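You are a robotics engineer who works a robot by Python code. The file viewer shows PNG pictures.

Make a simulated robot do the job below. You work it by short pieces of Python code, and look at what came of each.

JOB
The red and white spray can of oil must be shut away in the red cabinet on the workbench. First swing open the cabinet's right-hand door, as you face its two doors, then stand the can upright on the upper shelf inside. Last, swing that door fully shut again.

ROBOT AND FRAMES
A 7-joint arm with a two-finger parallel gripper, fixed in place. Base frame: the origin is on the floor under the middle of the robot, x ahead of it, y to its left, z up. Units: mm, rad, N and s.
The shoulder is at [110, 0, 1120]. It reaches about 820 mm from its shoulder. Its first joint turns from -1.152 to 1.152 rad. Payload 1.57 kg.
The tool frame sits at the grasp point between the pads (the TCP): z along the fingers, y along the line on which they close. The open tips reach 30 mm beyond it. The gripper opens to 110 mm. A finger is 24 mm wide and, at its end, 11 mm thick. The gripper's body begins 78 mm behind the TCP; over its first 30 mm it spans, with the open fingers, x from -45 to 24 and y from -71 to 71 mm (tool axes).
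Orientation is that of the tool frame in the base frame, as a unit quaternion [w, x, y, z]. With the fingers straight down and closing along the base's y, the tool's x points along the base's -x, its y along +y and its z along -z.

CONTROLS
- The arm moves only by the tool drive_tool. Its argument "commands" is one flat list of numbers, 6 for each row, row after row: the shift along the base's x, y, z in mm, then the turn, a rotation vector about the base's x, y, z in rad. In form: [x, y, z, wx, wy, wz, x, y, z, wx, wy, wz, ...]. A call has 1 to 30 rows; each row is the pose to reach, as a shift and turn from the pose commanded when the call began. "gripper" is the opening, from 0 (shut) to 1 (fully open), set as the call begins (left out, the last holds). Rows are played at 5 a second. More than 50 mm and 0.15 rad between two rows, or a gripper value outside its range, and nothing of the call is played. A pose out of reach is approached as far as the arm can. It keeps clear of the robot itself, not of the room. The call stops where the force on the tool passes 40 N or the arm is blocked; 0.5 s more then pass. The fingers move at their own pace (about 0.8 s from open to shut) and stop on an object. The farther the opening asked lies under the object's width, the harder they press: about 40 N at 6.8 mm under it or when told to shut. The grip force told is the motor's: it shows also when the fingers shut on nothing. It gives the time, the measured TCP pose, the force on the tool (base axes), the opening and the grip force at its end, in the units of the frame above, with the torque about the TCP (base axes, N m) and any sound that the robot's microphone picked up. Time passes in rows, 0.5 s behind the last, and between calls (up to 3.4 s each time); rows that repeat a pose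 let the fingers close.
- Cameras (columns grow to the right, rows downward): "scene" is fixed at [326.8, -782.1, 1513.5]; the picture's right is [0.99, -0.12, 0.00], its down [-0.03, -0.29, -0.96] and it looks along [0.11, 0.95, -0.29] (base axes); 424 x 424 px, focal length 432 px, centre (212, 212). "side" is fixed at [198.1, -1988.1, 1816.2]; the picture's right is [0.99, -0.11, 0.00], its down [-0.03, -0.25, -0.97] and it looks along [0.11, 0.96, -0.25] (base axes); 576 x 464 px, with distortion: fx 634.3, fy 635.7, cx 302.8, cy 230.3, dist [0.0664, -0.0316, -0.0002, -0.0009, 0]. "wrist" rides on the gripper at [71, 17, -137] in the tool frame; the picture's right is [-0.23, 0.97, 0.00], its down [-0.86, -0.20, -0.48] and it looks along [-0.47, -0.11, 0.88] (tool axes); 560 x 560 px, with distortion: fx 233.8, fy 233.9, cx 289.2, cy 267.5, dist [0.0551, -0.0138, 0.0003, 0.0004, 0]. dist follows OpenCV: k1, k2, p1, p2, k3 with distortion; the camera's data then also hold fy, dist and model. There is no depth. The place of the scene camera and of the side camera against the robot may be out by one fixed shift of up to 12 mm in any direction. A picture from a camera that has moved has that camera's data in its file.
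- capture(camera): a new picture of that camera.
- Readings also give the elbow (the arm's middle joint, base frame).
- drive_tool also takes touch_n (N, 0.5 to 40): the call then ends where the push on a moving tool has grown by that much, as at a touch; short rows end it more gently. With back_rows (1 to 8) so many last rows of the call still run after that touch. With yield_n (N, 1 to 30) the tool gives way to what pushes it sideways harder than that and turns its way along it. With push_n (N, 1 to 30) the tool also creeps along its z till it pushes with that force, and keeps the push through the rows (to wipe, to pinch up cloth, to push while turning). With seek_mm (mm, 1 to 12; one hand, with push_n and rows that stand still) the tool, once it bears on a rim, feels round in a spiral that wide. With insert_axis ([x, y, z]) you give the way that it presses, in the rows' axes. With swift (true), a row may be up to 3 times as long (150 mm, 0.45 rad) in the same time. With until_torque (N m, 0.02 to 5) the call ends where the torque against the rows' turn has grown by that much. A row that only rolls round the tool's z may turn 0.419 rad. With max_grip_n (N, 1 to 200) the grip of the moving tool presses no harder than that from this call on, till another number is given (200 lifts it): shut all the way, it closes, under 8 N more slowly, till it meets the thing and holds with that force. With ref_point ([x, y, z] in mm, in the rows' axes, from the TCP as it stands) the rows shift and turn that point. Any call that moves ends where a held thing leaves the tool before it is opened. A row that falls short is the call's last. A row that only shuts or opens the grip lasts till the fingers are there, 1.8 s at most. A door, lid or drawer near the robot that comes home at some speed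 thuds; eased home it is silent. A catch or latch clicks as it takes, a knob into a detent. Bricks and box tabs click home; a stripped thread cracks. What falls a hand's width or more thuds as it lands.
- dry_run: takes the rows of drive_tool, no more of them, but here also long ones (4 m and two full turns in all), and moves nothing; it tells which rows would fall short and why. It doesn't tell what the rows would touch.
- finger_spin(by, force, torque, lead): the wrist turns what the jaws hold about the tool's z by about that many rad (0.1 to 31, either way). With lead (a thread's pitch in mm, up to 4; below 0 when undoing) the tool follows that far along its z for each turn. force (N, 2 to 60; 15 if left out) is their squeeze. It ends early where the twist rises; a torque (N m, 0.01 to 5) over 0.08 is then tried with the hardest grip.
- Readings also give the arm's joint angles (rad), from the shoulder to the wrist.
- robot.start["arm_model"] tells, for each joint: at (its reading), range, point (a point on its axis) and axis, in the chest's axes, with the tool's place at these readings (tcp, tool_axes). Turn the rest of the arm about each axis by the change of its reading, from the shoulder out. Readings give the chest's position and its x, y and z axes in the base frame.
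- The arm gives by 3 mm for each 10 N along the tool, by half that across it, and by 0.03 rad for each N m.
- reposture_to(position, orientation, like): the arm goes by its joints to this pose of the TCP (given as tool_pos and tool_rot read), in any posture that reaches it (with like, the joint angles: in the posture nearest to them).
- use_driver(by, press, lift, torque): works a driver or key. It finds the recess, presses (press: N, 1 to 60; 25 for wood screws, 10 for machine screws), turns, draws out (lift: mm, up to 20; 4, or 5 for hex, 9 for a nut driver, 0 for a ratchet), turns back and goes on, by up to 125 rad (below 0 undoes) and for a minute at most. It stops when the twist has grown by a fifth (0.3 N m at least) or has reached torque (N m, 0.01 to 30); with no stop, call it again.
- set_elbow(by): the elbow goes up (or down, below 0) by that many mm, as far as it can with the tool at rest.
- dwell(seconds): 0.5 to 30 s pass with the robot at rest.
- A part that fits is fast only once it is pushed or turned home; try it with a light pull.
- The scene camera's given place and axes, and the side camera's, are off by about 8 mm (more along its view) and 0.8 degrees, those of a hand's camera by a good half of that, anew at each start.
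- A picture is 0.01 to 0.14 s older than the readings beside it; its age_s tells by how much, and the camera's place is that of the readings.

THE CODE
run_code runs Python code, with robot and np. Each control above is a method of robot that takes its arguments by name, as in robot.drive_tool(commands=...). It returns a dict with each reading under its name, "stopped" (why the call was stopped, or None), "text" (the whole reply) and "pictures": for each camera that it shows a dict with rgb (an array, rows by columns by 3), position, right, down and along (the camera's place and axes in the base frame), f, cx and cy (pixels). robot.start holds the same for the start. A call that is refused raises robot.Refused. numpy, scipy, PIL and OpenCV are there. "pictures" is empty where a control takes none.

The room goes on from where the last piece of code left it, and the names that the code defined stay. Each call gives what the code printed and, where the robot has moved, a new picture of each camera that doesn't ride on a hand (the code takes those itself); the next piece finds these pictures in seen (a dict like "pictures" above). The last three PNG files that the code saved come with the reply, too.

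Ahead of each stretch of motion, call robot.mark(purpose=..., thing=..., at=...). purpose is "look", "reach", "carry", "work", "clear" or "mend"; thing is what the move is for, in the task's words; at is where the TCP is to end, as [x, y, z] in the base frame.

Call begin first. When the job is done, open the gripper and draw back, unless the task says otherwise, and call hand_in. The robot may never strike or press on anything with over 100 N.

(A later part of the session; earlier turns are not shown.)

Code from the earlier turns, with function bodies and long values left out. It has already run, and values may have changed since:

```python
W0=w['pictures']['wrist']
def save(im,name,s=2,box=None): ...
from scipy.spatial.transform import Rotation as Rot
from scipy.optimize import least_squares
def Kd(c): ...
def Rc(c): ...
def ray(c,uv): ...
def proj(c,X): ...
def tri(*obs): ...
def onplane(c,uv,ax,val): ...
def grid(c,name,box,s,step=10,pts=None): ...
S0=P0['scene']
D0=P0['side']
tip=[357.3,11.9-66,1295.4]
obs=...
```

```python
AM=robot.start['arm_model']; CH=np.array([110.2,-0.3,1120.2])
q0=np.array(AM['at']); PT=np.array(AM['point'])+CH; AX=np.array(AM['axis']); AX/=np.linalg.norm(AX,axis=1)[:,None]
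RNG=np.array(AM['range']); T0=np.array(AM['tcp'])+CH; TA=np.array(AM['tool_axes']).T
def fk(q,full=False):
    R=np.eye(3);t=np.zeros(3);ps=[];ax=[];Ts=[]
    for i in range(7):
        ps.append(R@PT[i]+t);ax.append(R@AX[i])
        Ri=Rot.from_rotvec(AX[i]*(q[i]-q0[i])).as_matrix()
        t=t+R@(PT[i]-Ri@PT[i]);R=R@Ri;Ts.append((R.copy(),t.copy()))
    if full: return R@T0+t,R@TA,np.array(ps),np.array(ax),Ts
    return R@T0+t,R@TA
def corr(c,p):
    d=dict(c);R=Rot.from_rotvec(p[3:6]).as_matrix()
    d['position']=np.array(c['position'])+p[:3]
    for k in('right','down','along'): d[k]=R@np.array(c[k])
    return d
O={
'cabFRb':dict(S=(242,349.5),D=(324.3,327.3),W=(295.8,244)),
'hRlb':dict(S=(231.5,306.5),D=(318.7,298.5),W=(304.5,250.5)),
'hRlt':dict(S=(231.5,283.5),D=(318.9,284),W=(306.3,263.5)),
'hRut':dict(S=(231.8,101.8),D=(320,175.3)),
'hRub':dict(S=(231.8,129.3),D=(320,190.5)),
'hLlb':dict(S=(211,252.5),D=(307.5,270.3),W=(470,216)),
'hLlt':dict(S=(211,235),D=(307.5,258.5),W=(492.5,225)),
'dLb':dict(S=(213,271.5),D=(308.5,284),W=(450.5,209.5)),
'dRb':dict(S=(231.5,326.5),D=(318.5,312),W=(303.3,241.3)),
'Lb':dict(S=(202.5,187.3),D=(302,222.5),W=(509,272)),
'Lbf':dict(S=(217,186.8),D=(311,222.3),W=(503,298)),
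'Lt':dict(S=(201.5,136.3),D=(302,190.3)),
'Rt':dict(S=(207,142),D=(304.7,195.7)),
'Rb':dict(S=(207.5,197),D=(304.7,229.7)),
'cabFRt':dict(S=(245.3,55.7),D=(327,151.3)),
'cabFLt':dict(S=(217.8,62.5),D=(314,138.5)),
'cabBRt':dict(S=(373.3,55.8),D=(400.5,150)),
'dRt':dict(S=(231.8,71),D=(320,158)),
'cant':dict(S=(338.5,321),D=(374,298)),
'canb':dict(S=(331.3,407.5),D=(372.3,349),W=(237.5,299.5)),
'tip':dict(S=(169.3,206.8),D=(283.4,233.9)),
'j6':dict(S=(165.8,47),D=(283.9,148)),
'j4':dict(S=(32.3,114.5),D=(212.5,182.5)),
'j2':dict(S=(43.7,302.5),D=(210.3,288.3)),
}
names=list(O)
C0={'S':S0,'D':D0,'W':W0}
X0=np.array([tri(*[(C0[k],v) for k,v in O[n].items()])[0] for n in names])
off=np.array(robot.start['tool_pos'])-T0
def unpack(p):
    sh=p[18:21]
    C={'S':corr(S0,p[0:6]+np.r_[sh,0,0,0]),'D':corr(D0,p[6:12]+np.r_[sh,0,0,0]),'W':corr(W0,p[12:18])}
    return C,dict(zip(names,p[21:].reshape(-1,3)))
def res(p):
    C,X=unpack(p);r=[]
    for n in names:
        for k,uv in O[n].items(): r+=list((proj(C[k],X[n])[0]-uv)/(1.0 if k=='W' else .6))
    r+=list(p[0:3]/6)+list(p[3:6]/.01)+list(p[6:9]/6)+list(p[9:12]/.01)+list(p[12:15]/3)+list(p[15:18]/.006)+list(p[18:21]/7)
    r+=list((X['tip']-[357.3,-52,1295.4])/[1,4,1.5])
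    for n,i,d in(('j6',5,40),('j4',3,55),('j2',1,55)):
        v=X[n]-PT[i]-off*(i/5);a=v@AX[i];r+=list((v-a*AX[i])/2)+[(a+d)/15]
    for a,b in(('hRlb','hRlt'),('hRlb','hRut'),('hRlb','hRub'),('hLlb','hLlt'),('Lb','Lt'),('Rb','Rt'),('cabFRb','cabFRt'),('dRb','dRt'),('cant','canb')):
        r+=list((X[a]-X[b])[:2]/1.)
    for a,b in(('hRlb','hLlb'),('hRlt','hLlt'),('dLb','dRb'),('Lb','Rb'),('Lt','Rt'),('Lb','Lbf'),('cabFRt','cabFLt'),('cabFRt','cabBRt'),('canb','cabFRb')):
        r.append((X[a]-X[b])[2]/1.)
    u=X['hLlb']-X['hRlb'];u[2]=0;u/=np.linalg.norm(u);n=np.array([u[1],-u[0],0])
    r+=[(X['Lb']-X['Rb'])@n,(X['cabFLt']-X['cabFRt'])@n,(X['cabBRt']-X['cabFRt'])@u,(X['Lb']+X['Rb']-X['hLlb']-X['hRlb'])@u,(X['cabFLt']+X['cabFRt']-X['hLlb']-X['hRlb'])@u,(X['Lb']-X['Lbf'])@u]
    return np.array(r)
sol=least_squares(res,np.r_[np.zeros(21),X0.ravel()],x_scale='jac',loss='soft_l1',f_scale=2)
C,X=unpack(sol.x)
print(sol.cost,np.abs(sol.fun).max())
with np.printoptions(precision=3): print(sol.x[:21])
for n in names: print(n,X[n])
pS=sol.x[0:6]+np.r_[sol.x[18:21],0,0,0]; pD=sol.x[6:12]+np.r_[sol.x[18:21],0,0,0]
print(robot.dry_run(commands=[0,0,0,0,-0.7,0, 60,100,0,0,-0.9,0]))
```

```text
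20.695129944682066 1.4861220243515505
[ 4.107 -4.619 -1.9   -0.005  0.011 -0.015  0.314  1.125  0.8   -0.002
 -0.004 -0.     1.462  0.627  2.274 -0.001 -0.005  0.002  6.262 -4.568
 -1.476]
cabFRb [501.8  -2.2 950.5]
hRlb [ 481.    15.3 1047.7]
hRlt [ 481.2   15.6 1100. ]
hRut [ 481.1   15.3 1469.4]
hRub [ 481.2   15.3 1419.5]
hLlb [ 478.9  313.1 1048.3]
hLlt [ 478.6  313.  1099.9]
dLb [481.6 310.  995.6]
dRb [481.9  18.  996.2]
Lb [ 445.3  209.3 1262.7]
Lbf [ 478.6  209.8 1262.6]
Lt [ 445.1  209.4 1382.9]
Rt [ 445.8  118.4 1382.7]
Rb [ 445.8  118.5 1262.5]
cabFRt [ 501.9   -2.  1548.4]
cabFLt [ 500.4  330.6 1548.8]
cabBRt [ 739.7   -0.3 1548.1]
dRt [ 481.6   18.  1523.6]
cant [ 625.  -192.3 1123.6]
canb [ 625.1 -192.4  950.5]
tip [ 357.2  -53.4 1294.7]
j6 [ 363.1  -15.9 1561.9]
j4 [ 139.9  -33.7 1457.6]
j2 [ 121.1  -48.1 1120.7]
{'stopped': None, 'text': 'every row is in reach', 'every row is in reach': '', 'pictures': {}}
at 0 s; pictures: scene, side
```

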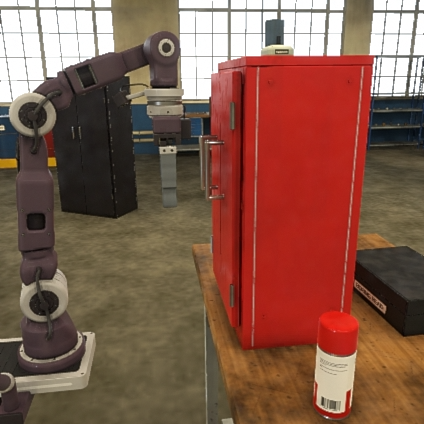

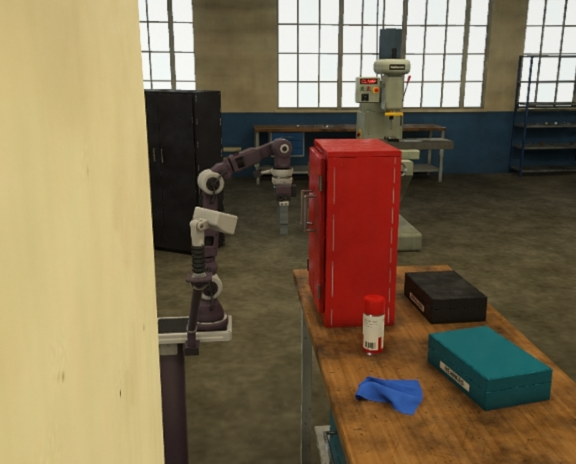

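```python
def ori(psi,p):
    psi,p=np.radians([psi,p])
    z=np.array([np.cos(psi)*np.cos(p),np.sin(psi)*np.cos(p),-np.sin(p)]);y=np.array([-np.sin(psi),np.cos(psi),0])
    return np.array([np.cross(y,z),y,z]).T
def jac(q):
    p,R,ps,ax,_=fk(q,True)
    return p,R,np.vstack([np.cross(ax,p-ps).T,ax.T*200])
def ik(q,p,R,qn=None,kn=0.,it=30):
    q=q.copy()
    for i in range(it):
        pc,Rc_,J=jac(q)
        e=np.r_[p-pc,Rot.from_matrix(R@Rc_.T).as_rotvec()*200]
        Ji=J.T@np.linalg.inv(J@J.T+25*np.eye(6));dq=Ji@e
        if qn is not None: dq+=(np.eye(7)-np.linalg.pinv(J)@J)@(kn*(qn-q))
        m=np.abs(dq).max()
        if m>.1:dq*=.1/m
        q=np.clip(q+dq,RNG[:,0]+.02,RNG[:,1]-.02)
        if m<1e-4:break
    return q,np.linalg.norm(e)
HINGE=np.array([481.,15.4]);BAR=np.array([445.8,118.5]);CAN=np.array([625.,-192.4]);ZB=950.5
def rz(a):
    a=np.radians(a);return np.array([[np.cos(a),-np.sin(a)],[np.sin(a),np.cos(a)]])
def barat(th): return HINGE+rz(th)@(BAR-HINGE)
def sdbox(P,lo,hi):
    lo=np.array(lo);hi=np.array(hi);d=np.abs(P-(lo+hi)/2)-(hi-lo)/2
    return np.linalg.norm(np.maximum(d,0),axis=1)+np.minimum(d.max(1),0)
ZS=1260
def env(P,th,skip=()):
    Q=P.copy();Q[:,:2]=(P[:,:2]-HINGE)@rz(th)+HINGE
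    E={'doorR':sdbox(Q,(481,17,996),(500,163,1524)),
       'handleR':sdbox(Q,(440,113,1257),(451,124,1388)),
       'postR':np.minimum(sdbox(Q,(440,113,1257),(482,124,1268)),sdbox(Q,(440,113,1377),(482,124,1388))),
       'doorL':sdbox(P,(480,164,996),(500,311,1524)),
       'handleL':sdbox(P,(439,204,1257),(482,215,1388)),
       'wallR':sdbox(P,(501,-2,950),(740,20,1549)),
       'top':sdbox(P,(501,-2,1515),(740,331,1549)),
       'shelf':sdbox(P,(503,0,ZS-12),(740,331,ZS)),
       'bench':sdbox(P,(445,-1000,900),(1200,750,ZB)),
       'can':np.maximum(np.linalg.norm(P[:,:2]-CAN,axis=1)-33,P[:,2]-1124)}
    return {k:v for k,v in E.items() if k not in skip}
def boxpts(lo,hi,s=8):
    g=[np.linspace(a,b,max(2,int(np.ceil((b-a)/s))+1)) for a,b in zip(lo,hi)]
    G=np.array(np.meshgrid(*g)).reshape(3,-1).T
    m=((np.abs(G-lo)<1e-6)|(np.abs(G-hi)<1e-6)).any(1);return G[m]
BODY=np.vstack([boxpts((-24,-71,-108),(24,71,-78)),boxpts((-26,-66,-135),(26,66,-108)),boxpts((-45,-45,-135),(-24,45,-90))])
def handpts(w):
    f=np.vstack([boxpts((-12,w/2,-5),(12,w/2+11,30),6),boxpts((-12,w/2,-78),(12,w/2+16,-5),6)])
    return np.vstack([f,f*[1,-1,1]])
def clear(q,th,w,skip=(),can=None,pose=None):
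    p,R,ps,ax,_=fk(q,True)
    if pose is not None:p,R=pose
    def seg(a,b,n=10):return a+np.linspace(0,1,n)[:,None]*(b-a)
    fe=ps[4]+ax[4]*165
    parts={'upper':(seg(ps[1],ps[3]),42),'elbow':(seg(ps[3]-ax[3]*20,ps[3]+ax[3]*20,3),50),
      'fore':(np.vstack([seg(ps[3],ps[4]),seg(ps[4],fe)]),40),'wrist':(np.vstack([seg(fe,ps[5],3),seg(ps[5],p-R[:,2]*150)]),38),
      'cam':((p+R@[80,17,-145])[None],27),'body':(p+BODY@R.T,0),'fing':(p+handpts(w)@R.T,0)}
    if can is not None:
        c=p+R@can;a=np.linspace(0,2*np.pi,16,endpoint=False)
        parts['held']=(np.array([[c[0]+33*np.cos(t),c[1]+33*np.sin(t),c[2]+h] for t in a for h in np.linspace(0,174,8)]),0)
    out=[]
    for n,(P,r) in parts.items():
        for k,v in env(P,th,skip).items(): out.append((round(float(v.min()-r)),n+'-'+k))
    return sorted(out)
def sim(q,path,w,skip=(),can=None,qn=None,kn=0,every=1):
    for i,(p,R,th) in enumerate(path):
        q,e=ik(q,p,R,qn,kn)
        if i%every==0 or i==len(path)-1:
            print(i,p,'th',round(th),'e',round(e,1),np.array2string(q,precision=2),'elb',fk(q,True)[2][3].round(),clear(q,th,w,skip,can)[:2])
    return q
def lerp(a,b,n): return [np.array(a,float)+(np.array(b,float)-np.array(a,float))*(i+1)/n for i in range(n)]
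def hd(psi): return np.array([np.cos(np.radians(psi)),np.sin(np.radians(psi))])
for pit in (20,35):
    print('pitch',pit)
    pre=np.r_[BAR-hd(10)*70,1322]
    path=[(v[:3],ori(v[3],v[4]),0) for v in lerp([357.3,11.9,1325.4,0,90],[*pre,10,pit],12)]
    q=sim(q0,path,50,every=4)
    path=[(np.r_[BAR-hd(10)*d,1322],ori(10,pit),0) for d in (50,30,8)]
    q=sim(q,path,40,every=3)
    path=[(np.r_[barat(t)-hd(10+t*.35)*8,1322],ori(10+t*.35,pit),t) for t in np.arange(5,126,5)]
    q=sim(q,path,10,skip=('handleR',),every=4)
```

```text
pitch 20
0 [ 358.9   19.8 1325.1] th 0 e 0.0 [-0.23 -0.08  0.06  1.34 -0.02  1.79  0.26] elb [ 108.    1. 1458.] [(72, 'body-handleR'), (72, 'body-postR')]
4 [ 365.5   51.3 1324. ] th 0 e 0.0 [-0.26 -0.34  0.19  1.7  -0.12  1.31  0.38] elb [  23.  -18. 1446.] [(57, 'fing-handleR'), (68, 'fing-postR')]
8 [ 372.    82.7 1322.8] th 0 e 0.0 [-0.17 -0.57  0.35  2.09 -0.22  0.74  0.52] elb [ -48.  -19. 1418.] [(40, 'fing-handleR'), (60, 'fing-postR')]
11 [ 376.9  106.3 1322. ] th 0 e 0.0 [ 0.04 -0.7   0.51  2.38 -0.27  0.23  0.62] elb [ -89.   21. 1392.] [(37, 'fing-handleR'), (55, 'fing-postR')]
0 [ 396.6  109.8 1322. ] th 0 e 0.0 [ 0.1  -0.64  0.54  2.36 -0.28  0.17  0.63] elb [ -71.   32. 1403.] [(19, 'fing-handleR'), (41, 'fing-postR')]
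2 [ 437.9  117.1 1322. ] th 0 e 0.0 [ 0.26 -0.52  0.64  2.31 -0.31  0.07  0.64] elb [ -30.   53. 1422.] [(6, 'fing-doorR'), (14, 'fing-handleR')]
0 [ 429.1  113.4 1322. ] th 5 e 0.0 [ 0.15 -0.53  0.55  2.33 -0.31  0.08  0.61] elb [ -37.   36. 1422.] [(9, 'fing-doorR'), (32, 'fing-postR')]
4 [ 398.    91.4 1322. ] th 25 e 0.0 [-0.26 -0.61  0.19  2.4  -0.33  0.14  0.47] elb [ -57.  -39. 1411.] [(9, 'fing-doorR'), (32, 'fing-postR')]
8 [ 376.    59.9 1322. ] th 45 e 0.0 [-0.6  -0.75 -0.11  2.41 -0.36  0.27  0.31] elb [ -60. -121. 1385.] [(7, 'fing-doorR'), (32, 'fing-postR')]
12 [ 366.    22.7 1322. ] th 65 e 0.0 [-0.87 -0.91 -0.33  2.35 -0.39  0.46  0.14] elb [ -45. -197. 1346.] [(6, 'fing-doorR'), (32, 'fing-postR')]
16 [ 369.1  -15.8 1322. ] th 85 e 0.0 [-1.08 -1.06 -0.48  2.23 -0.42  0.67 -0.02] elb [ -13. -255. 1305.] [(7, 'fing-doorR'), (32, 'fing-postR')]
20 [ 385.   -51.1 1322. ] th 105 e 2.2 [-1.1  -1.01 -0.71  2.   -0.11  0.82 -0.52] elb [   0. -253. 1315.] [(10, 'fing-doorR'), (32, 'fing-postR')]
24 [ 412.  -79. 1322.] th 125 e 14.9 [-1.1  -0.76 -1.13  1.69  0.36  1.1  -1.13] elb [  30. -209. 1373.] [(21, 'fing-doorR'), (32, 'fing-postR')]
pitch 35
0 [ 358.9   19.8 1325.1] th 0 e 0.0 [-0.23 -0.07  0.05  1.32 -0.02  1.82  0.26] elb [ 114.    2. 1458.] [(70, 'body-handleR'), (70, 'body-postR')]
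4 [ 365.5   51.3 1324. ] th 0 e 0.0 [-0.27 -0.27  0.17  1.59 -0.1   1.44  0.36] elb [  48.  -13. 1452.] [(60, 'fing-handleR'), (68, 'fing-postR')]
8 [ 372.    82.7 1322.8] th 0 e 0.0 [-0.25 -0.44  0.29  1.89 -0.18  1.02  0.47] elb [  -9.  -23. 1435.] [(43, 'fing-handleR'), (59, 'fing-postR')]
11 [ 376.9  106.3 1322. ] th 0 e 0.0 [-0.17 -0.55  0.41  2.12 -0.25  0.66  0.57] elb [ -46.  -16. 1419.] [(38, 'fing-handleR'), (57, 'fing-postR')]
0 [ 396.6  109.8 1322. ] th 0 e 0.0 [-0.14 -0.5   0.41  2.1  -0.27  0.62  0.58] elb [ -28.   -9. 1428.] [(19, 'fing-handleR'), (40, 'fing-postR')]
2 [ 437.9  117.1 1322. ] th 0 e 0.0 [-0.09 -0.37  0.44  2.04 -0.32  0.55  0.59] elb [  10.    3. 1442.] [(7, 'fing-doorR'), (14, 'fing-handleR')]
0 [ 429.1  113.4 1322. ] th 5 e 0.0 [-0.14 -0.4   0.38  2.06 -0.28  0.56  0.53] elb [   2.   -6. 1440.] [(10, 'fing-doorR'), (27, 'fing-postR')]
4 [ 398.    91.4 1322. ] th 25 e 0.0 [-0.37 -0.51  0.14  2.1  -0.16  0.6   0.29] elb [ -22.  -47. 1427.] [(10, 'fing-doorR'), (27, 'fing-postR')]
8 [ 376.    59.9 1322. ] th 45 e 0.0 [-0.57 -0.62 -0.09  2.11 -0.11  0.69  0.07] elb [ -34.  -96. 1410.] [(8, 'fing-doorR'), (27, 'fing-postR')]
12 [ 366.    22.7 1322. ] th 65 e 0.0 [-0.76 -0.72 -0.31  2.07 -0.11  0.8  -0.12] elb [ -30. -145. 1391.] [(7, 'fing-doorR'), (27, 'fing-postR')]
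16 [ 369.1  -15.8 1322. ] th 85 e 0.0 [-0.95 -0.8  -0.52  1.97 -0.13  0.94 -0.29] elb [ -10. -190. 1372.] [(7, 'fing-doorR'), (27, 'fing-postR')]
20 [ 385.   -51.1 1322. ] th 105 e 0.4 [-1.1  -0.82 -0.72  1.81 -0.1   1.09 -0.51] elb [  21. -214. 1366.] [(10, 'fing-doorR'), (27, 'fing-postR')]
24 [ 412.  -79. 1322.] th 125 e 15.6 [-1.1  -0.53 -1.22  1.52  0.34  1.32 -1.1 ] elb [  59. -155. 1416.] [(21, 'fing-doorR'), (27, 'fing-postR')]
at 0 s; pictures: none, as the robot has not moved
```

```python
def q2R(q): return Rot.from_quat([q[1],q[2],q[3],q[0]]).as_matrix()
def R2q(R):
    q=Rot.from_matrix(R).as_quat();return [float(q[3]),float(q[0]),float(q[1]),float(q[2])]
def ang(R):
    z=R[:,2];y=R[:,1]
    return np.degrees([np.arctan2(-y[0],y[1]),np.arctan2(-z[2],np.hypot(z[0],z[1])),np.arcsin(y[2])])
CMD=[np.array(robot.start['tool_pos'],float),q2R(robot.start['tool_rot'])]
LOG=[]
def rows(poses):
    out=[]
    for p,R in poses: out+=list(np.array(p)-CMD[0])+list(Rot.from_matrix(R@CMD[1].T).as_rotvec())
    return [float(x) for x in out]
def steps(poses):
    pp=[tuple(CMD)]+list(poses)
    return max(np.linalg.norm(a[0]-b[0]) for a,b in zip(pp,pp[1:])),max(Rot.from_matrix(a[1]@b[1].T).magnitude() for a,b in zip(pp,pp[1:]))
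def go(poses,**kw):
    global last,Q
    r=robot.drive_tool(commands=rows(poses),**kw);last=r;LOG.append(r);Q=np.array(r['joint angles'])
    print(r['text']);print('heading,pitch,roll',ang(q2R(r['tool_rot'])))
    if r['stopped']: CMD[:]=[np.array(r['tool_pos'],float),q2R(r['tool_rot'])]
    else: CMD[:]=[np.array(poses[-1][0],float),poses[-1][1]]
    return r
def ease(n): 
    t=np.arange(1,n+1)/n;return .5*(t+(1-np.cos(np.pi*t))/2)*0+(1-np.cos(np.pi*t))/2
def V(v): return (np.array(v[:3],float),ori(v[3],v[4]))
def line(a,b,n): 
    a=np.array(a,float);b=np.array(b,float);return [a+(b-a)*s for s in ease(n)]
def wrist():
    return robot.capture(camera='wrist')['pictures']['wrist']
pre=np.r_[BAR-hd(10)*68,1322,10,35]
ps=[V(v) for v in line([357.3,11.9,1325.4,0,90],pre,12)]
print(steps(ps),robot.dry_run(commands=rows(ps))['text'])
robot.mark(purpose='reach',thing="cabinet's right-hand door handle",at=[float(x) for x in pre[:3]])
r=go(ps,gripper=0.45)
W1=wrist();print({a:b for a,b in W1.items() if a!='rgb'})
pW=sol.x[12:18]
grid(W1,'a.png',(0,0,560,560),2,20,pts=[X[k] for k in ('Rb','Rt','Lb','Lt','hRlb','hRlt','hLlb','hLlt','dRb','dLb','cabFRb','canb','cant')])
```

```text
(np.float64(12.58719139617188), 0.12625822366924425) every row is in reach
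clock: 2.9
tool_pos: [377.5, 105.7, 1321.5]
tool_rot: [0.46, -0.078, 0.883, 0.04]
force: [-0.5, 0.1, 0.2]
ft_torque: [0.0, -0.03, -0.04]
width: 49.6
grasp_force: 0.0
joint angles: [-0.155, -0.555, 0.41, 2.119, -0.236, 0.658, 0.555]
elbow: [-44.3, -15.5, 1419.4]
joints allow a turn about the tool's z of: [3.665, -4.189]
chest position: [110.2, -0.3, 1120.2]
chest axes: [[1.0, 0.0, 0.0], [0.0, 1.0, 0.0], [0.0, 0.0, 1.0]]
heading,pitch,roll [10.1 35.  -0.1]
{'position': array([ 223.9,   95.6, 1342.7]), 'right': array([-0. ,  1. ,  0.2]), 'down': array([ 0.1, -0.2,  1. ]), 'along': array([ 1. ,  0.1, -0.1]), 'f': 233.8, 'cx': 289.2, 'cy': 267.5, 'fy': 233.9, 'dist': array([ 0.1, -0. ,  0. ,  0. ,  0. ]), 'model': 'radial', 'age_s': 0.029}
at 3 s; pictures: scene, side, a.png
```

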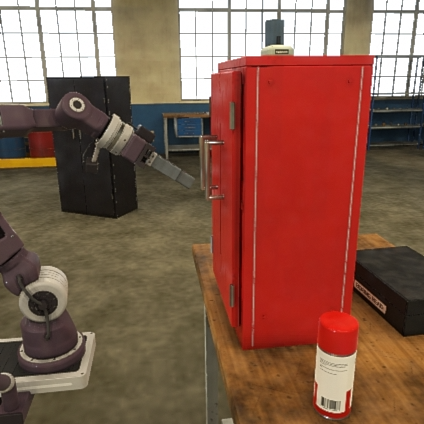

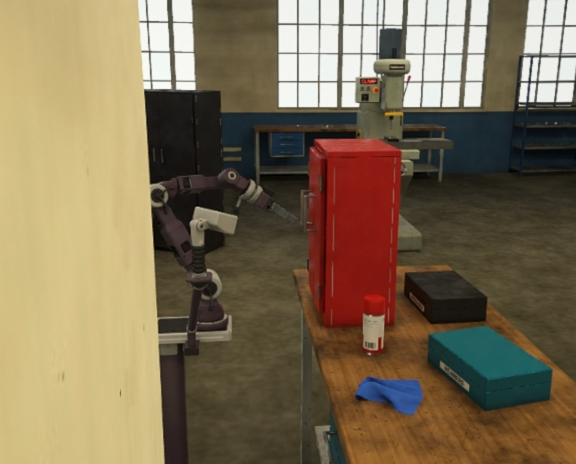

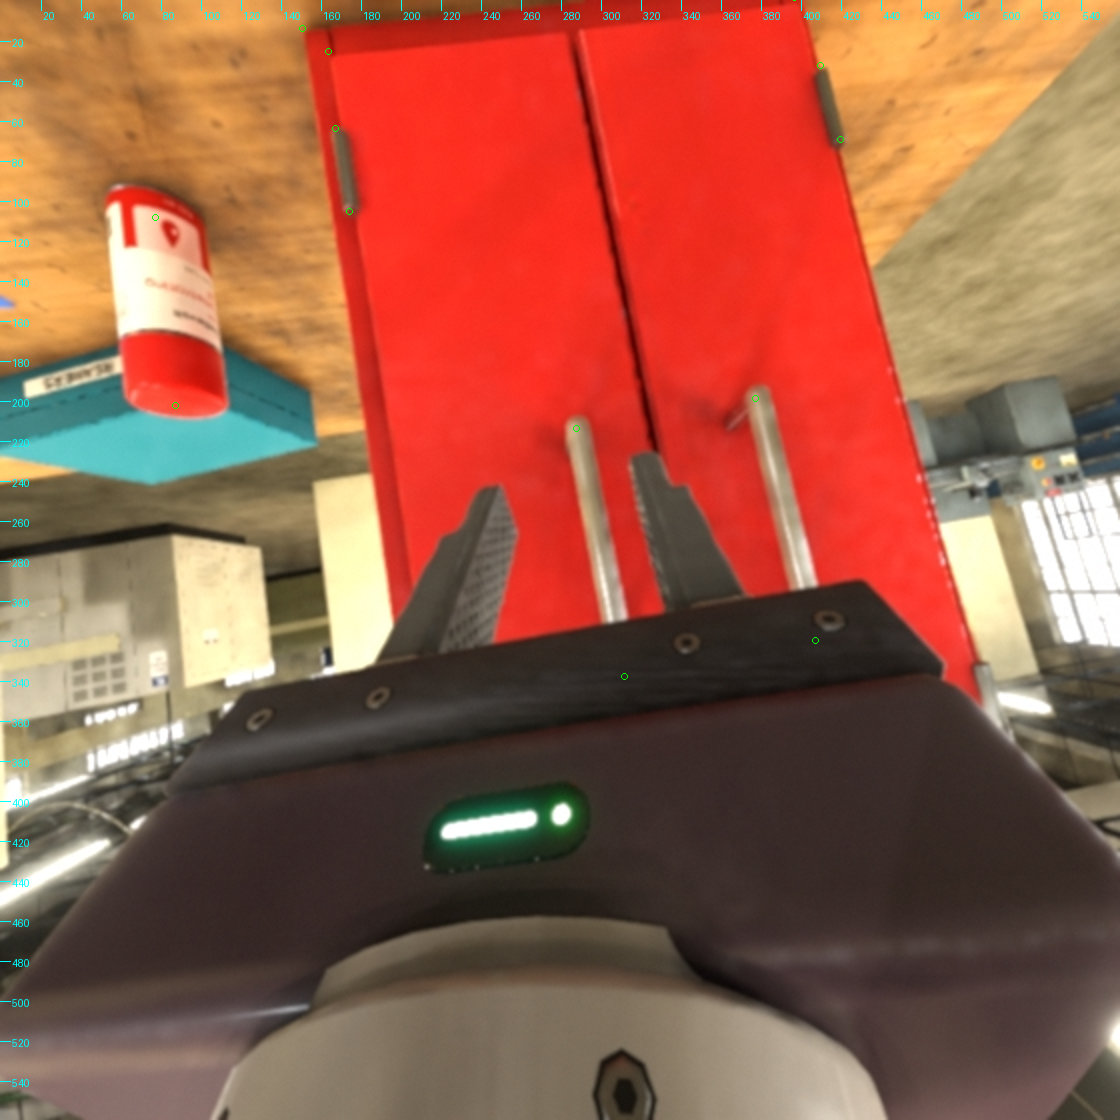

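```python
S1=seen['scene'];D1=seen['side'];r1=r
grid(W1,'a.png',(220,170,420,320),5.5)
grid(W1,'b.png',(40,0,220,220),5)
grid(S1,'c.png',(60,85,235,215),6)
```

```text
at 3 s; pictures: a.png, b.png, c.png
```

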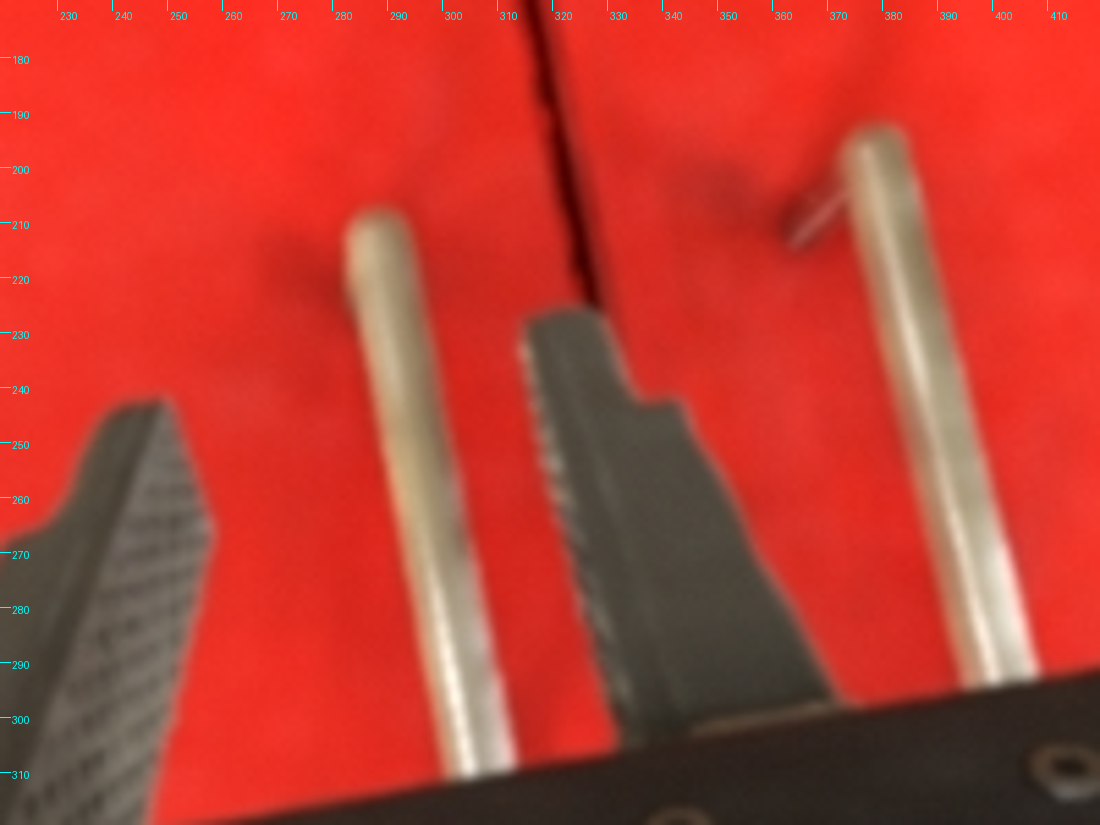

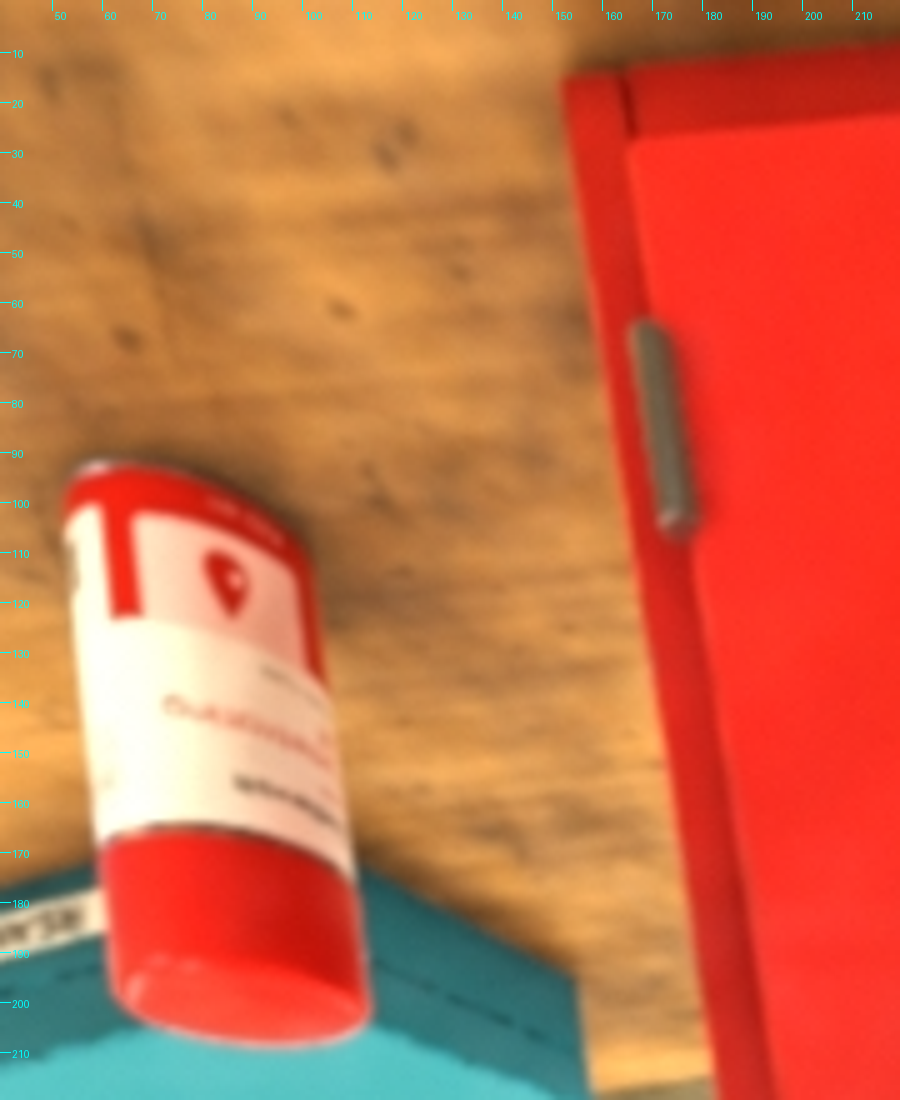

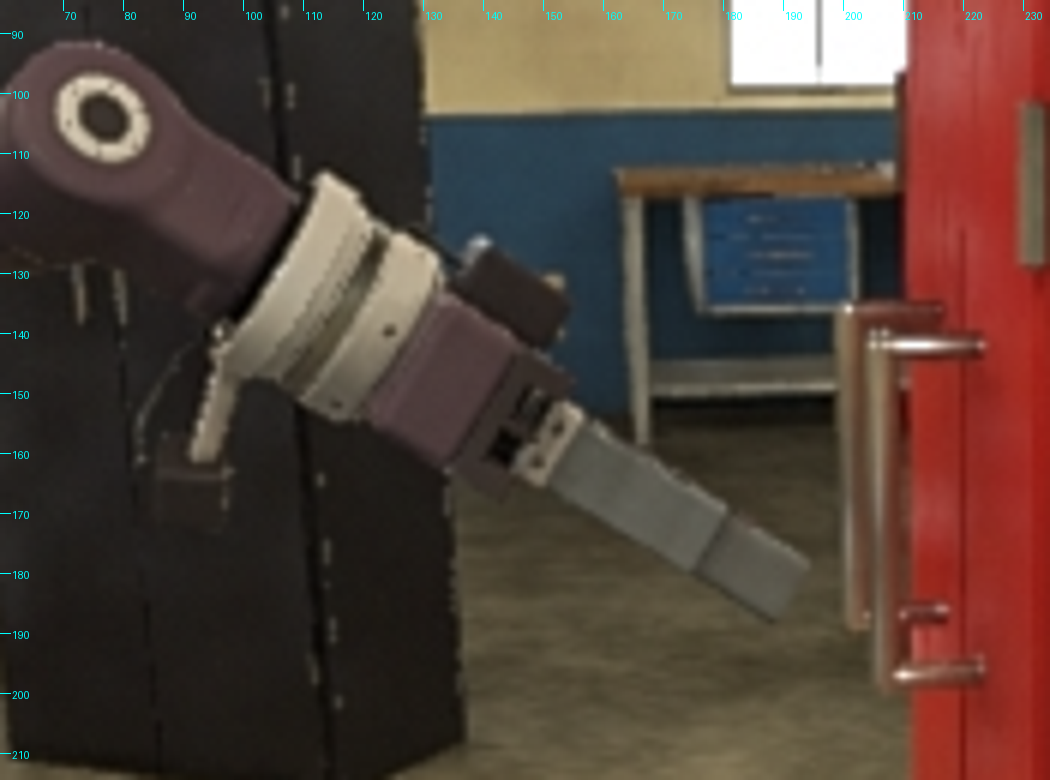

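```python
def corrW(c,p):
    R=Rc(c);d=dict(c);d['position']=np.array(c['position'])+R.T@p[:3]
    R2=Rot.from_rotvec(p[3:6]).as_matrix()@R
    d['right'],d['down'],d['along']=R2;return d
for n,uv in dict(cabFRb=(152,14.3),dRb=(165.5,27.5),hRlb=(168.7,64.5),hRlt=(175.3,105.3),Rb=(288.5,213),Lb=(378.8,198),Lbf=(365.5,210.5),cant=(88.5,200),hLlb=(410.5,34.5),hLlt=(419,70.5)).items(): O[n]['V']=uv
O['tip1']=dict(S=(191.4,183.2));O['j61']=dict(S=(76.5,104))
names=list(O)
Xi=dict(X);R1=q2R(r1['tool_rot']);p1=np.array(r1['tool_pos'])
Xi['tip1']=p1+R1@[0,-33,30];_,_,ps1,ax1,_=fk(np.array(r1['joint angles']),True);Xi['j61']=p1-R1[:,2]*237-ax1[5]*30
Rs=q2R(robot.start['tool_rot']);p_s=np.array(robot.start['tool_pos'])
FT=[('W',p_s+Rs@[12,-55,30],(213,249)),('W',p_s+Rs@[-12,-55,30],(224,273)),('W',p_s+Rs@[12,55,30],(353,219)),('W',p_s+Rs@[-12,55,30],(355.5,246)),
    ('V',p1+R1@[12,-24.8,30],(249.5,242)),('V',p1+R1@[-12,-24.8,30],(258.5,266)),('V',p1+R1@[12,24.8,30],(314.5,228))]
for k,P,uv in FT: print(proj({'W':W0,'V':W1}[k],P),uv)
def unpack(p):
    sh=p[18:21]
    C={'S':corr(S0,p[0:6]+np.r_[sh,0,0,0]),'D':corr(D0,p[6:12]+np.r_[sh,0,0,0]),'W':corrW(W0,p[12:18]),'V':corrW(W1,p[12:18])}
    return C,dict(zip(names,p[21:].reshape(-1,3)))
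def res2(p):
    C,X=unpack(p);r=list(res(p))
    r+=list(R1.T@(X['tip1']-Xi['tip1'])/[1,4,1.5])
    v=X['j61']-(p1-R1[:,2]*237);a=v@ax1[5];r+=list((v-a*ax1[5])/2)+[(a+30)/5]
    for k,P,uv in FT:r+=list((proj(C[k],P)[0]-uv)/2)
    return np.array(r)
sol=least_squares(res2,np.r_[sol.x[:12],np.zeros(6),sol.x[18:21],np.array([Xi[n] for n in names]).ravel()],x_scale='jac',loss='soft_l1',f_scale=2)
C,X=unpack(sol.x)
print(sol.cost,np.abs(sol.fun).max())
with np.printoptions(precision=3): print(sol.x[:21])
for n in names: print(n,X[n])
pS=sol.x[0:6]+np.r_[sol.x[18:21],0,0,0]; pD=sol.x[6:12]+np.r_[sol.x[18:21],0,0,0];pW=sol.x[12:18]
print('gap',onplane(C['V'],(320,190),0,X['dRb'][0]),onplane(C['V'],(288,16),0,X['dRb'][0]))
print('bar',onplane(C['V'],(300.5,310),0,X['Rb'][0]),onplane(C['V'],(313.5,308),0,X['Rb'][0]))
```

```text
[[216.2 250.7]] (213, 249)
[[227.2 276.6]] (224, 273)
[[358.9 219.1]] (353, 219)
[[361.6 248.7]] (355.5, 246)
[[253.8 239. ]] (249.5, 242)
[[262.6 266. ]] (258.5, 266)
[[317.9 224.8]] (314.5, 228)
31.021337720106775 2.0482171606263346
[ 3.975 -3.628 -1.883 -0.002  0.01  -0.015  0.217  1.181 -1.045  0.
 -0.004 -0.     2.38   0.037 -6.145  0.006 -0.005 -0.     5.895 -3.209
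 -4.116]
cabFRb [501.4   1.7 950.6]
hRlb [ 480.4   18.9 1047.8]
hRlt [ 480.6   19.1 1099.8]
hRut [ 480.6   18.9 1469.4]
hRub [ 480.8   18.9 1419.4]
hLlb [ 479.   320.6 1048.5]
hLlt [ 478.6  320.2 1099.5]
dLb [481.1 316.6 996. ]
dRb [481.9  21.7 996.8]
Lb [ 445.1  216.6 1262.7]
Lbf [ 479.1  216.4 1262.7]
Lt [ 444.9  216.6 1383. ]
Rt [ 445.4  122.7 1382.8]
Rb [ 445.4  122.7 1262.5]
cabFRt [ 501.6    1.9 1548.7]
cabFLt [ 500.7  337.8 1549.4]
cabBRt [ 739.7    3.1 1548.3]
dRt [ 481.4   21.8 1523.7]
cant [ 624.5 -188.3 1122.4]
canb [ 624.5 -188.6  950.4]
tip [ 356.9  -52.5 1295.1]
j6 [ 362.6  -13.6 1561.9]
j4 [ 139.4  -31.4 1457.5]
j2 [ 120.7  -45.  1120.8]
tip1 [ 407.2   78.5 1304.8]
j61 [ 198.1   49.9 1469. ]
gap [ 481.9  169.  1228. ] [481.9 173.  998.5]
bar [ 445.4  116.4 1359.5] [ 445.4  129.1 1360. ]
at 3 s; pictures: none, as the robot has not moved
```

```python
HINGE=np.array([480.5,18.4]);BAR=np.array([445.4,122.0]);CAN=np.array([624.5,-189.])
g=np.r_[BAR-hd(10)*8,1322,10,35]
robot.mark(purpose='reach',thing="cabinet's right-hand door handle",at=[float(x) for x in g[:3]])
r=go([V(v) for v in line(pre,g,6)],gripper=0.36)
if not r['stopped']:
    r=go([V(g)]*3,gripper=0.0,max_grip_n=20)
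W2=corrW(wrist(),pW);grid(W2,'a.png',(120,100,460,360),3,20)
grid(seen['scene'] if not r['pictures'] else r['pictures']['scene'],'b.png',(120,100,260,220),6)
```

```text
clock: 4.5
tool_pos: [438.0, 121.4, 1320.9]
tool_rot: [0.46, -0.078, 0.884, 0.039]
force: [-0.1, -0.2, -0.7]
ft_torque: [-0.02, 0.02, 0.01]
width: 39.9
grasp_force: 0.1
joint angles: [-0.054, -0.372, 0.473, 2.04, -0.316, 0.555, 0.595]
elbow: [11.1, 4.8, 1443.3]
joints allow a turn about the tool's z of: [3.491, -4.189]
chest position: [110.2, -0.3, 1120.2]
chest axes: [[1.0, 0.0, 0.0], [0.0, 1.0, 0.0], [0.0, 0.0, 1.0]]
heading,pitch,roll [10.  35.  -0.2]
clock: 6.7
tool_pos: [435.9, 121.3, 1321.8]
tool_rot: [0.459, -0.076, 0.884, 0.04]
force: [0.0, -0.4, -0.3]
mean force: [-0.07, 0.17, -0.11]
ft_torque: [0.13, -0.06, 0.0]
width: 11.9
grasp_force: 17.7
joint angles: [-0.052, -0.374, 0.476, 2.04, -0.314, 0.555, 0.599]
elbow: [6.8, 4.9, 1443.9]
joints allow a turn about the tool's z of: [3.491, -4.189]
chest position: [110.2, -0.3, 1120.2]
chest axes: [[1.0, 0.0, 0.0], [0.0, 1.0, 0.0], [0.0, 0.0, 1.0]]
heading,pitch,roll [ 9.9 35.1  0.1]
at 7 s; pictures: scene, side, a.png, b.png
```

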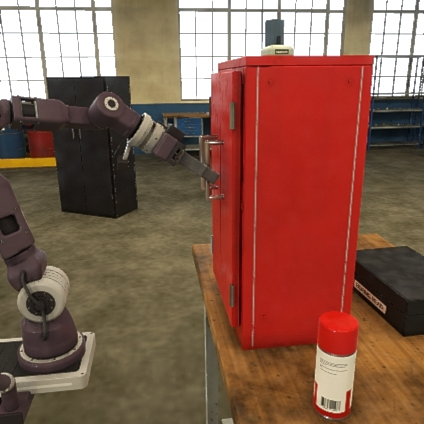

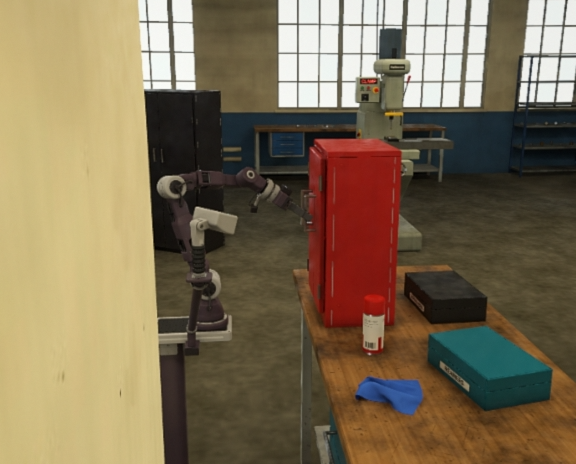

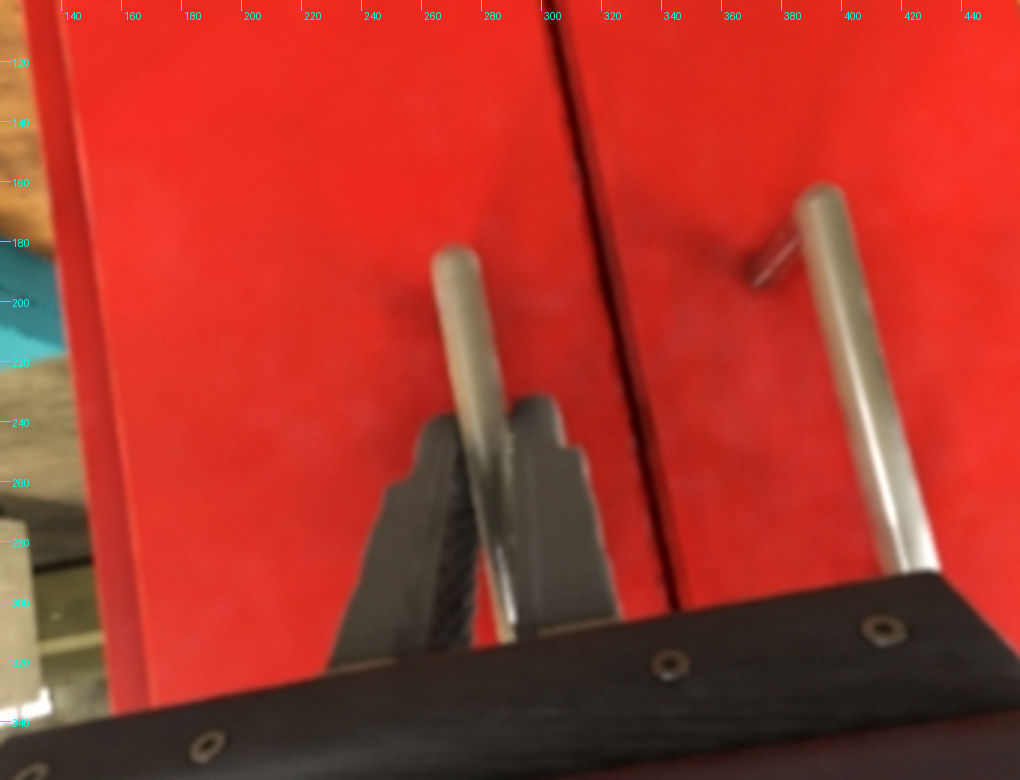

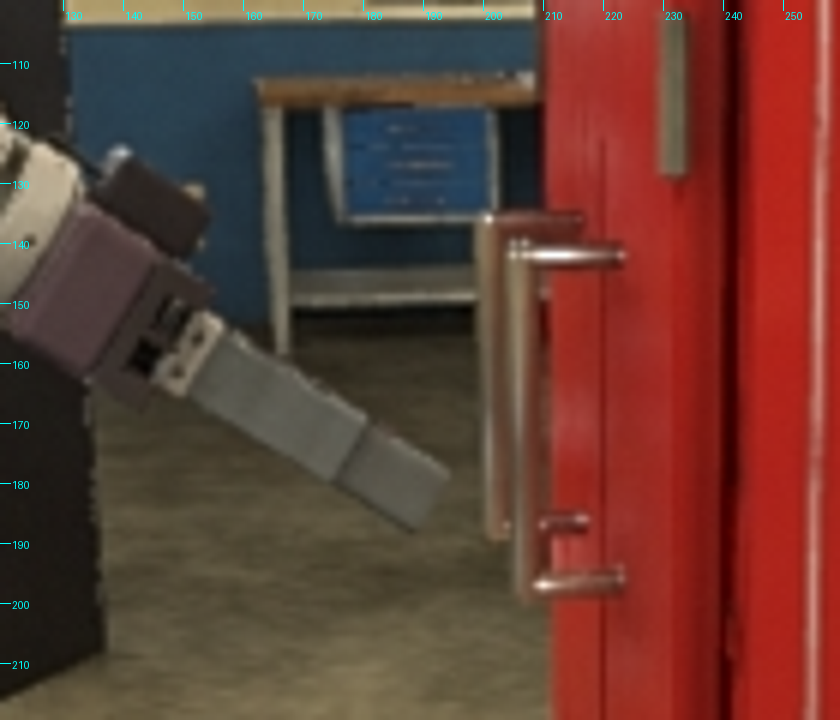

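```python
def env(P,th,skip=()):
    Q=P.copy();Q[:,:2]=(P[:,:2]-HINGE)@rz(th)+HINGE
    E={'doorR':sdbox(Q,(481,20,996),(500,168,1524)),
       'handleR':sdbox(Q,(439,116,1256),(452,128,1389)),
       'postR':np.minimum(sdbox(Q,(440,116,1256),(482,128,1269)),sdbox(Q,(440,116,1377),(482,128,1389))),
       'doorL':sdbox(P,(480,170,996),(500,318,1524)),
       'handleL':sdbox(P,(439,210,1256),(482,222,1389)),
       'wallR':sdbox(P,(501,1,950),(740,21,1549)),
       'top':sdbox(P,(501,1,1520),(740,338,1549)),
       'shelf':sdbox(P,(503,0,ZS-12),(740,338,ZS)),
       'bench':sdbox(P,(445,-1000,900),(1200,750,ZB)),
       'can':np.maximum(np.linalg.norm(P[:,:2]-CAN,axis=1)-33,P[:,2]-1124)}
    return {k:v for k,v in E.items() if k not in skip}
for th in (90,100,110,120):
    best=[]
    for psi in (-10,-5,0,5):
      for y in (90,95,100,105,110):
        p=np.r_[np.array([560,y])-hd(psi)*10,1360];R=ori(psi,15)
        c=clear(Q,th,86,skip=('shelf',),pose=(p,R))
        c=[x for x in c if x[1][:4] in('body','fing')]
        best.append((c[0][0],psi,y,c[:3]))
    print(th,sorted(best)[-1])
for sl in (.3,.4):
    path=[(np.r_[barat(t)-hd(10+t*sl)*8,1322],ori(10+t*sl,35),t) for t in np.arange(5,121,5)]
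    q=sim(Q,path,12,skip=('handleR',),every=4)
    print(robot.dry_run(commands=rows([(p,R) for p,R,t in path]))['text'])
```

```text
90 (-1, 0, 110, [(-1, 'body-doorL'), (1, 'body-doorR'), (1, 'fing-doorL')])
100 (-1, 0, 110, [(-1, 'body-doorL'), (1, 'fing-doorL'), (2, 'body-doorR')])
110 (-1, 0, 110, [(-1, 'body-doorL'), (1, 'fing-doorL'), (3, 'body-doorR')])
120 (-1, 0, 110, [(-1, 'body-doorL'), (1, 'fing-doorL'), (5, 'body-doorR')])
0 [ 428.7  117.  1322. ] th 5 e 0.0 [-0.11 -0.4   0.41  2.05 -0.27  0.56  0.53] elb [   1.   -1. 1440.] [(10, 'fing-doorR'), (26, 'fing-postR')]
4 [ 397.3   95.1 1322. ] th 25 e 0.0 [-0.32 -0.51  0.19  2.1  -0.16  0.6   0.31] elb [ -24.  -39. 1427.] [(10, 'fing-doorR'), (26, 'fing-postR')]
8 [ 375.1   63.6 1322. ] th 45 e 0.0 [-0.51 -0.61 -0.03  2.12 -0.11  0.68  0.11] elb [ -38.  -84. 1412.] [(8, 'fing-doorR'), (26, 'fing-postR')]
12 [ 364.8   26.4 1322. ] th 65 e 0.0 [-0.68 -0.7  -0.25  2.09 -0.1   0.78 -0.07] elb [ -38. -129. 1394.] [(7, 'fing-doorR'), (26, 'fing-postR')]
16 [ 367.7  -12.2 1322. ] th 85 e 0.0 [-0.86 -0.77 -0.46  2.01 -0.12  0.89 -0.24] elb [ -23. -172. 1379.] [(7, 'fing-doorR'), (26, 'fing-postR')]
20 [ 383.5  -47.6 1322. ] th 105 e 0.0 [-1.04 -0.82 -0.65  1.88 -0.16  1.02 -0.38] elb [   8. -209. 1365.] [(10, 'fing-doorR'), (26, 'fing-postR')]
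23 [ 402.8  -69.6 1322. ] th 120 e 1.4 [-1.1  -0.74 -0.85  1.73 -0.02  1.11 -0.65] elb [  30. -200. 1380.] [(14, 'fing-doorR'), (22, 'body-doorR')]
every row is in reach
0 [ 428.7  116.9 1322. ] th 5 e 0.0 [-0.12 -0.4   0.4   2.05 -0.27  0.56  0.52] elb [   2.   -3. 1440.] [(10, 'fing-doorR'), (26, 'fing-postR')]
4 [ 397.4   94.7 1322. ] th 25 e 0.0 [-0.37 -0.51  0.13  2.1  -0.14  0.6   0.25] elb [ -21.  -48. 1427.] [(11, 'fing-doorR'), (26, 'fing-postR')]
8 [ 375.4   63.1 1322. ] th 45 e 0.0 [-0.6  -0.62 -0.12  2.1  -0.08  0.7   0.01] elb [ -30. -100. 1410.] [(8, 'fing-doorR'), (26, 'fing-postR')]
12 [ 365.3   25.7 1322. ] th 65 e 0.0 [-0.8  -0.72 -0.35  2.05 -0.08  0.83 -0.19] elb [ -24. -152. 1390.] [(7, 'fing-doorR'), (26, 'fing-postR')]
16 [ 368.5  -13.1 1322. ] th 85 e 0.0 [-1.   -0.8  -0.56  1.94 -0.11  0.98 -0.36] elb [   0. -199. 1370.] [(7, 'fing-doorR'), (26, 'fing-postR')]
20 [ 384.6  -48.6 1322. ] th 105 e 0.8 [-1.1  -0.75 -0.82  1.74  0.04  1.16 -0.7 ] elb [  29. -202. 1378.] [(8, 'fing-doorR'), (26, 'fing-postR')]
23 [ 404.1  -70.6 1322. ] th 120 e 19.8 [-1.1  -0.5  -1.27  1.5   0.4   1.39 -1.18] elb [  63. -148. 1420.] [(22, 'fing-doorR'), (26, 'fing-postR')]
every row is in reach
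at 7 s; pictures: scene, side
```

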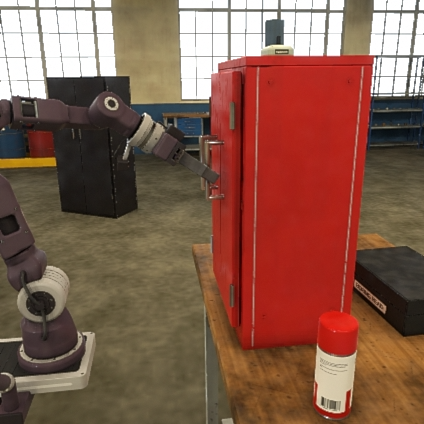

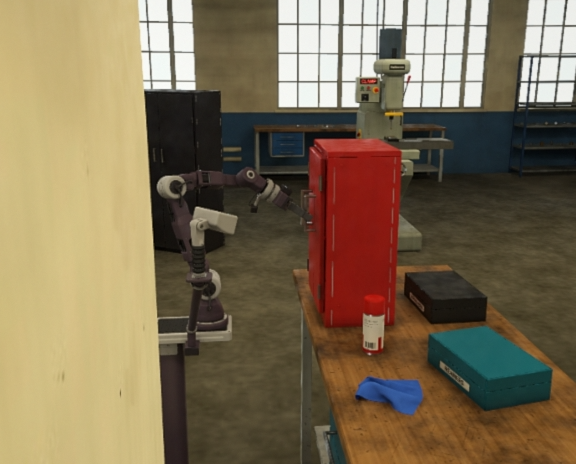

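```python
def dp(t,back=8): 
    psi=10+t*.32
    return (np.r_[barat(t)-hd(psi)*back,1322],ori(psi,35))
ps=[dp(t) for t in 86*ease(20)]
print(steps(ps))
robot.mark(purpose='work',thing="cabinet's right-hand door",at=[float(x) for x in dp(112)[0]])
r=go(ps)
W3=corrW(wrist(),pW);grid(W3,'a.png',(0,0,560,560),2,20)
```

```text
(np.float64(13.03084313534889), 0.03756887954482042)
clock: 11.0
tool_pos: [367.5, -14.8, 1320.7]
tool_rot: [0.437, -0.286, 0.84, 0.149]
force: [3.0, 1.6, 0.1]
ft_torque: [0.05, 0.0, 0.05]
width: 11.9
grasp_force: 19.5
joint angles: [-0.906, -0.794, -0.483, 1.998, -0.14, 0.92, -0.25]
elbow: [-18.3, -184.0, 1376.7]
joints allow a turn about the tool's z of: [4.363, -2.967]
chest position: [110.3, -0.3, 1120.2]
chest axes: [[1.0, 0.0, -0.0001], [0.0, 1.0, 0.0], [0.0001, 0.0, 1.0]]
heading,pitch,roll [37.6 35.   0. ]
at 11 s; pictures: scene, side, a.png
```

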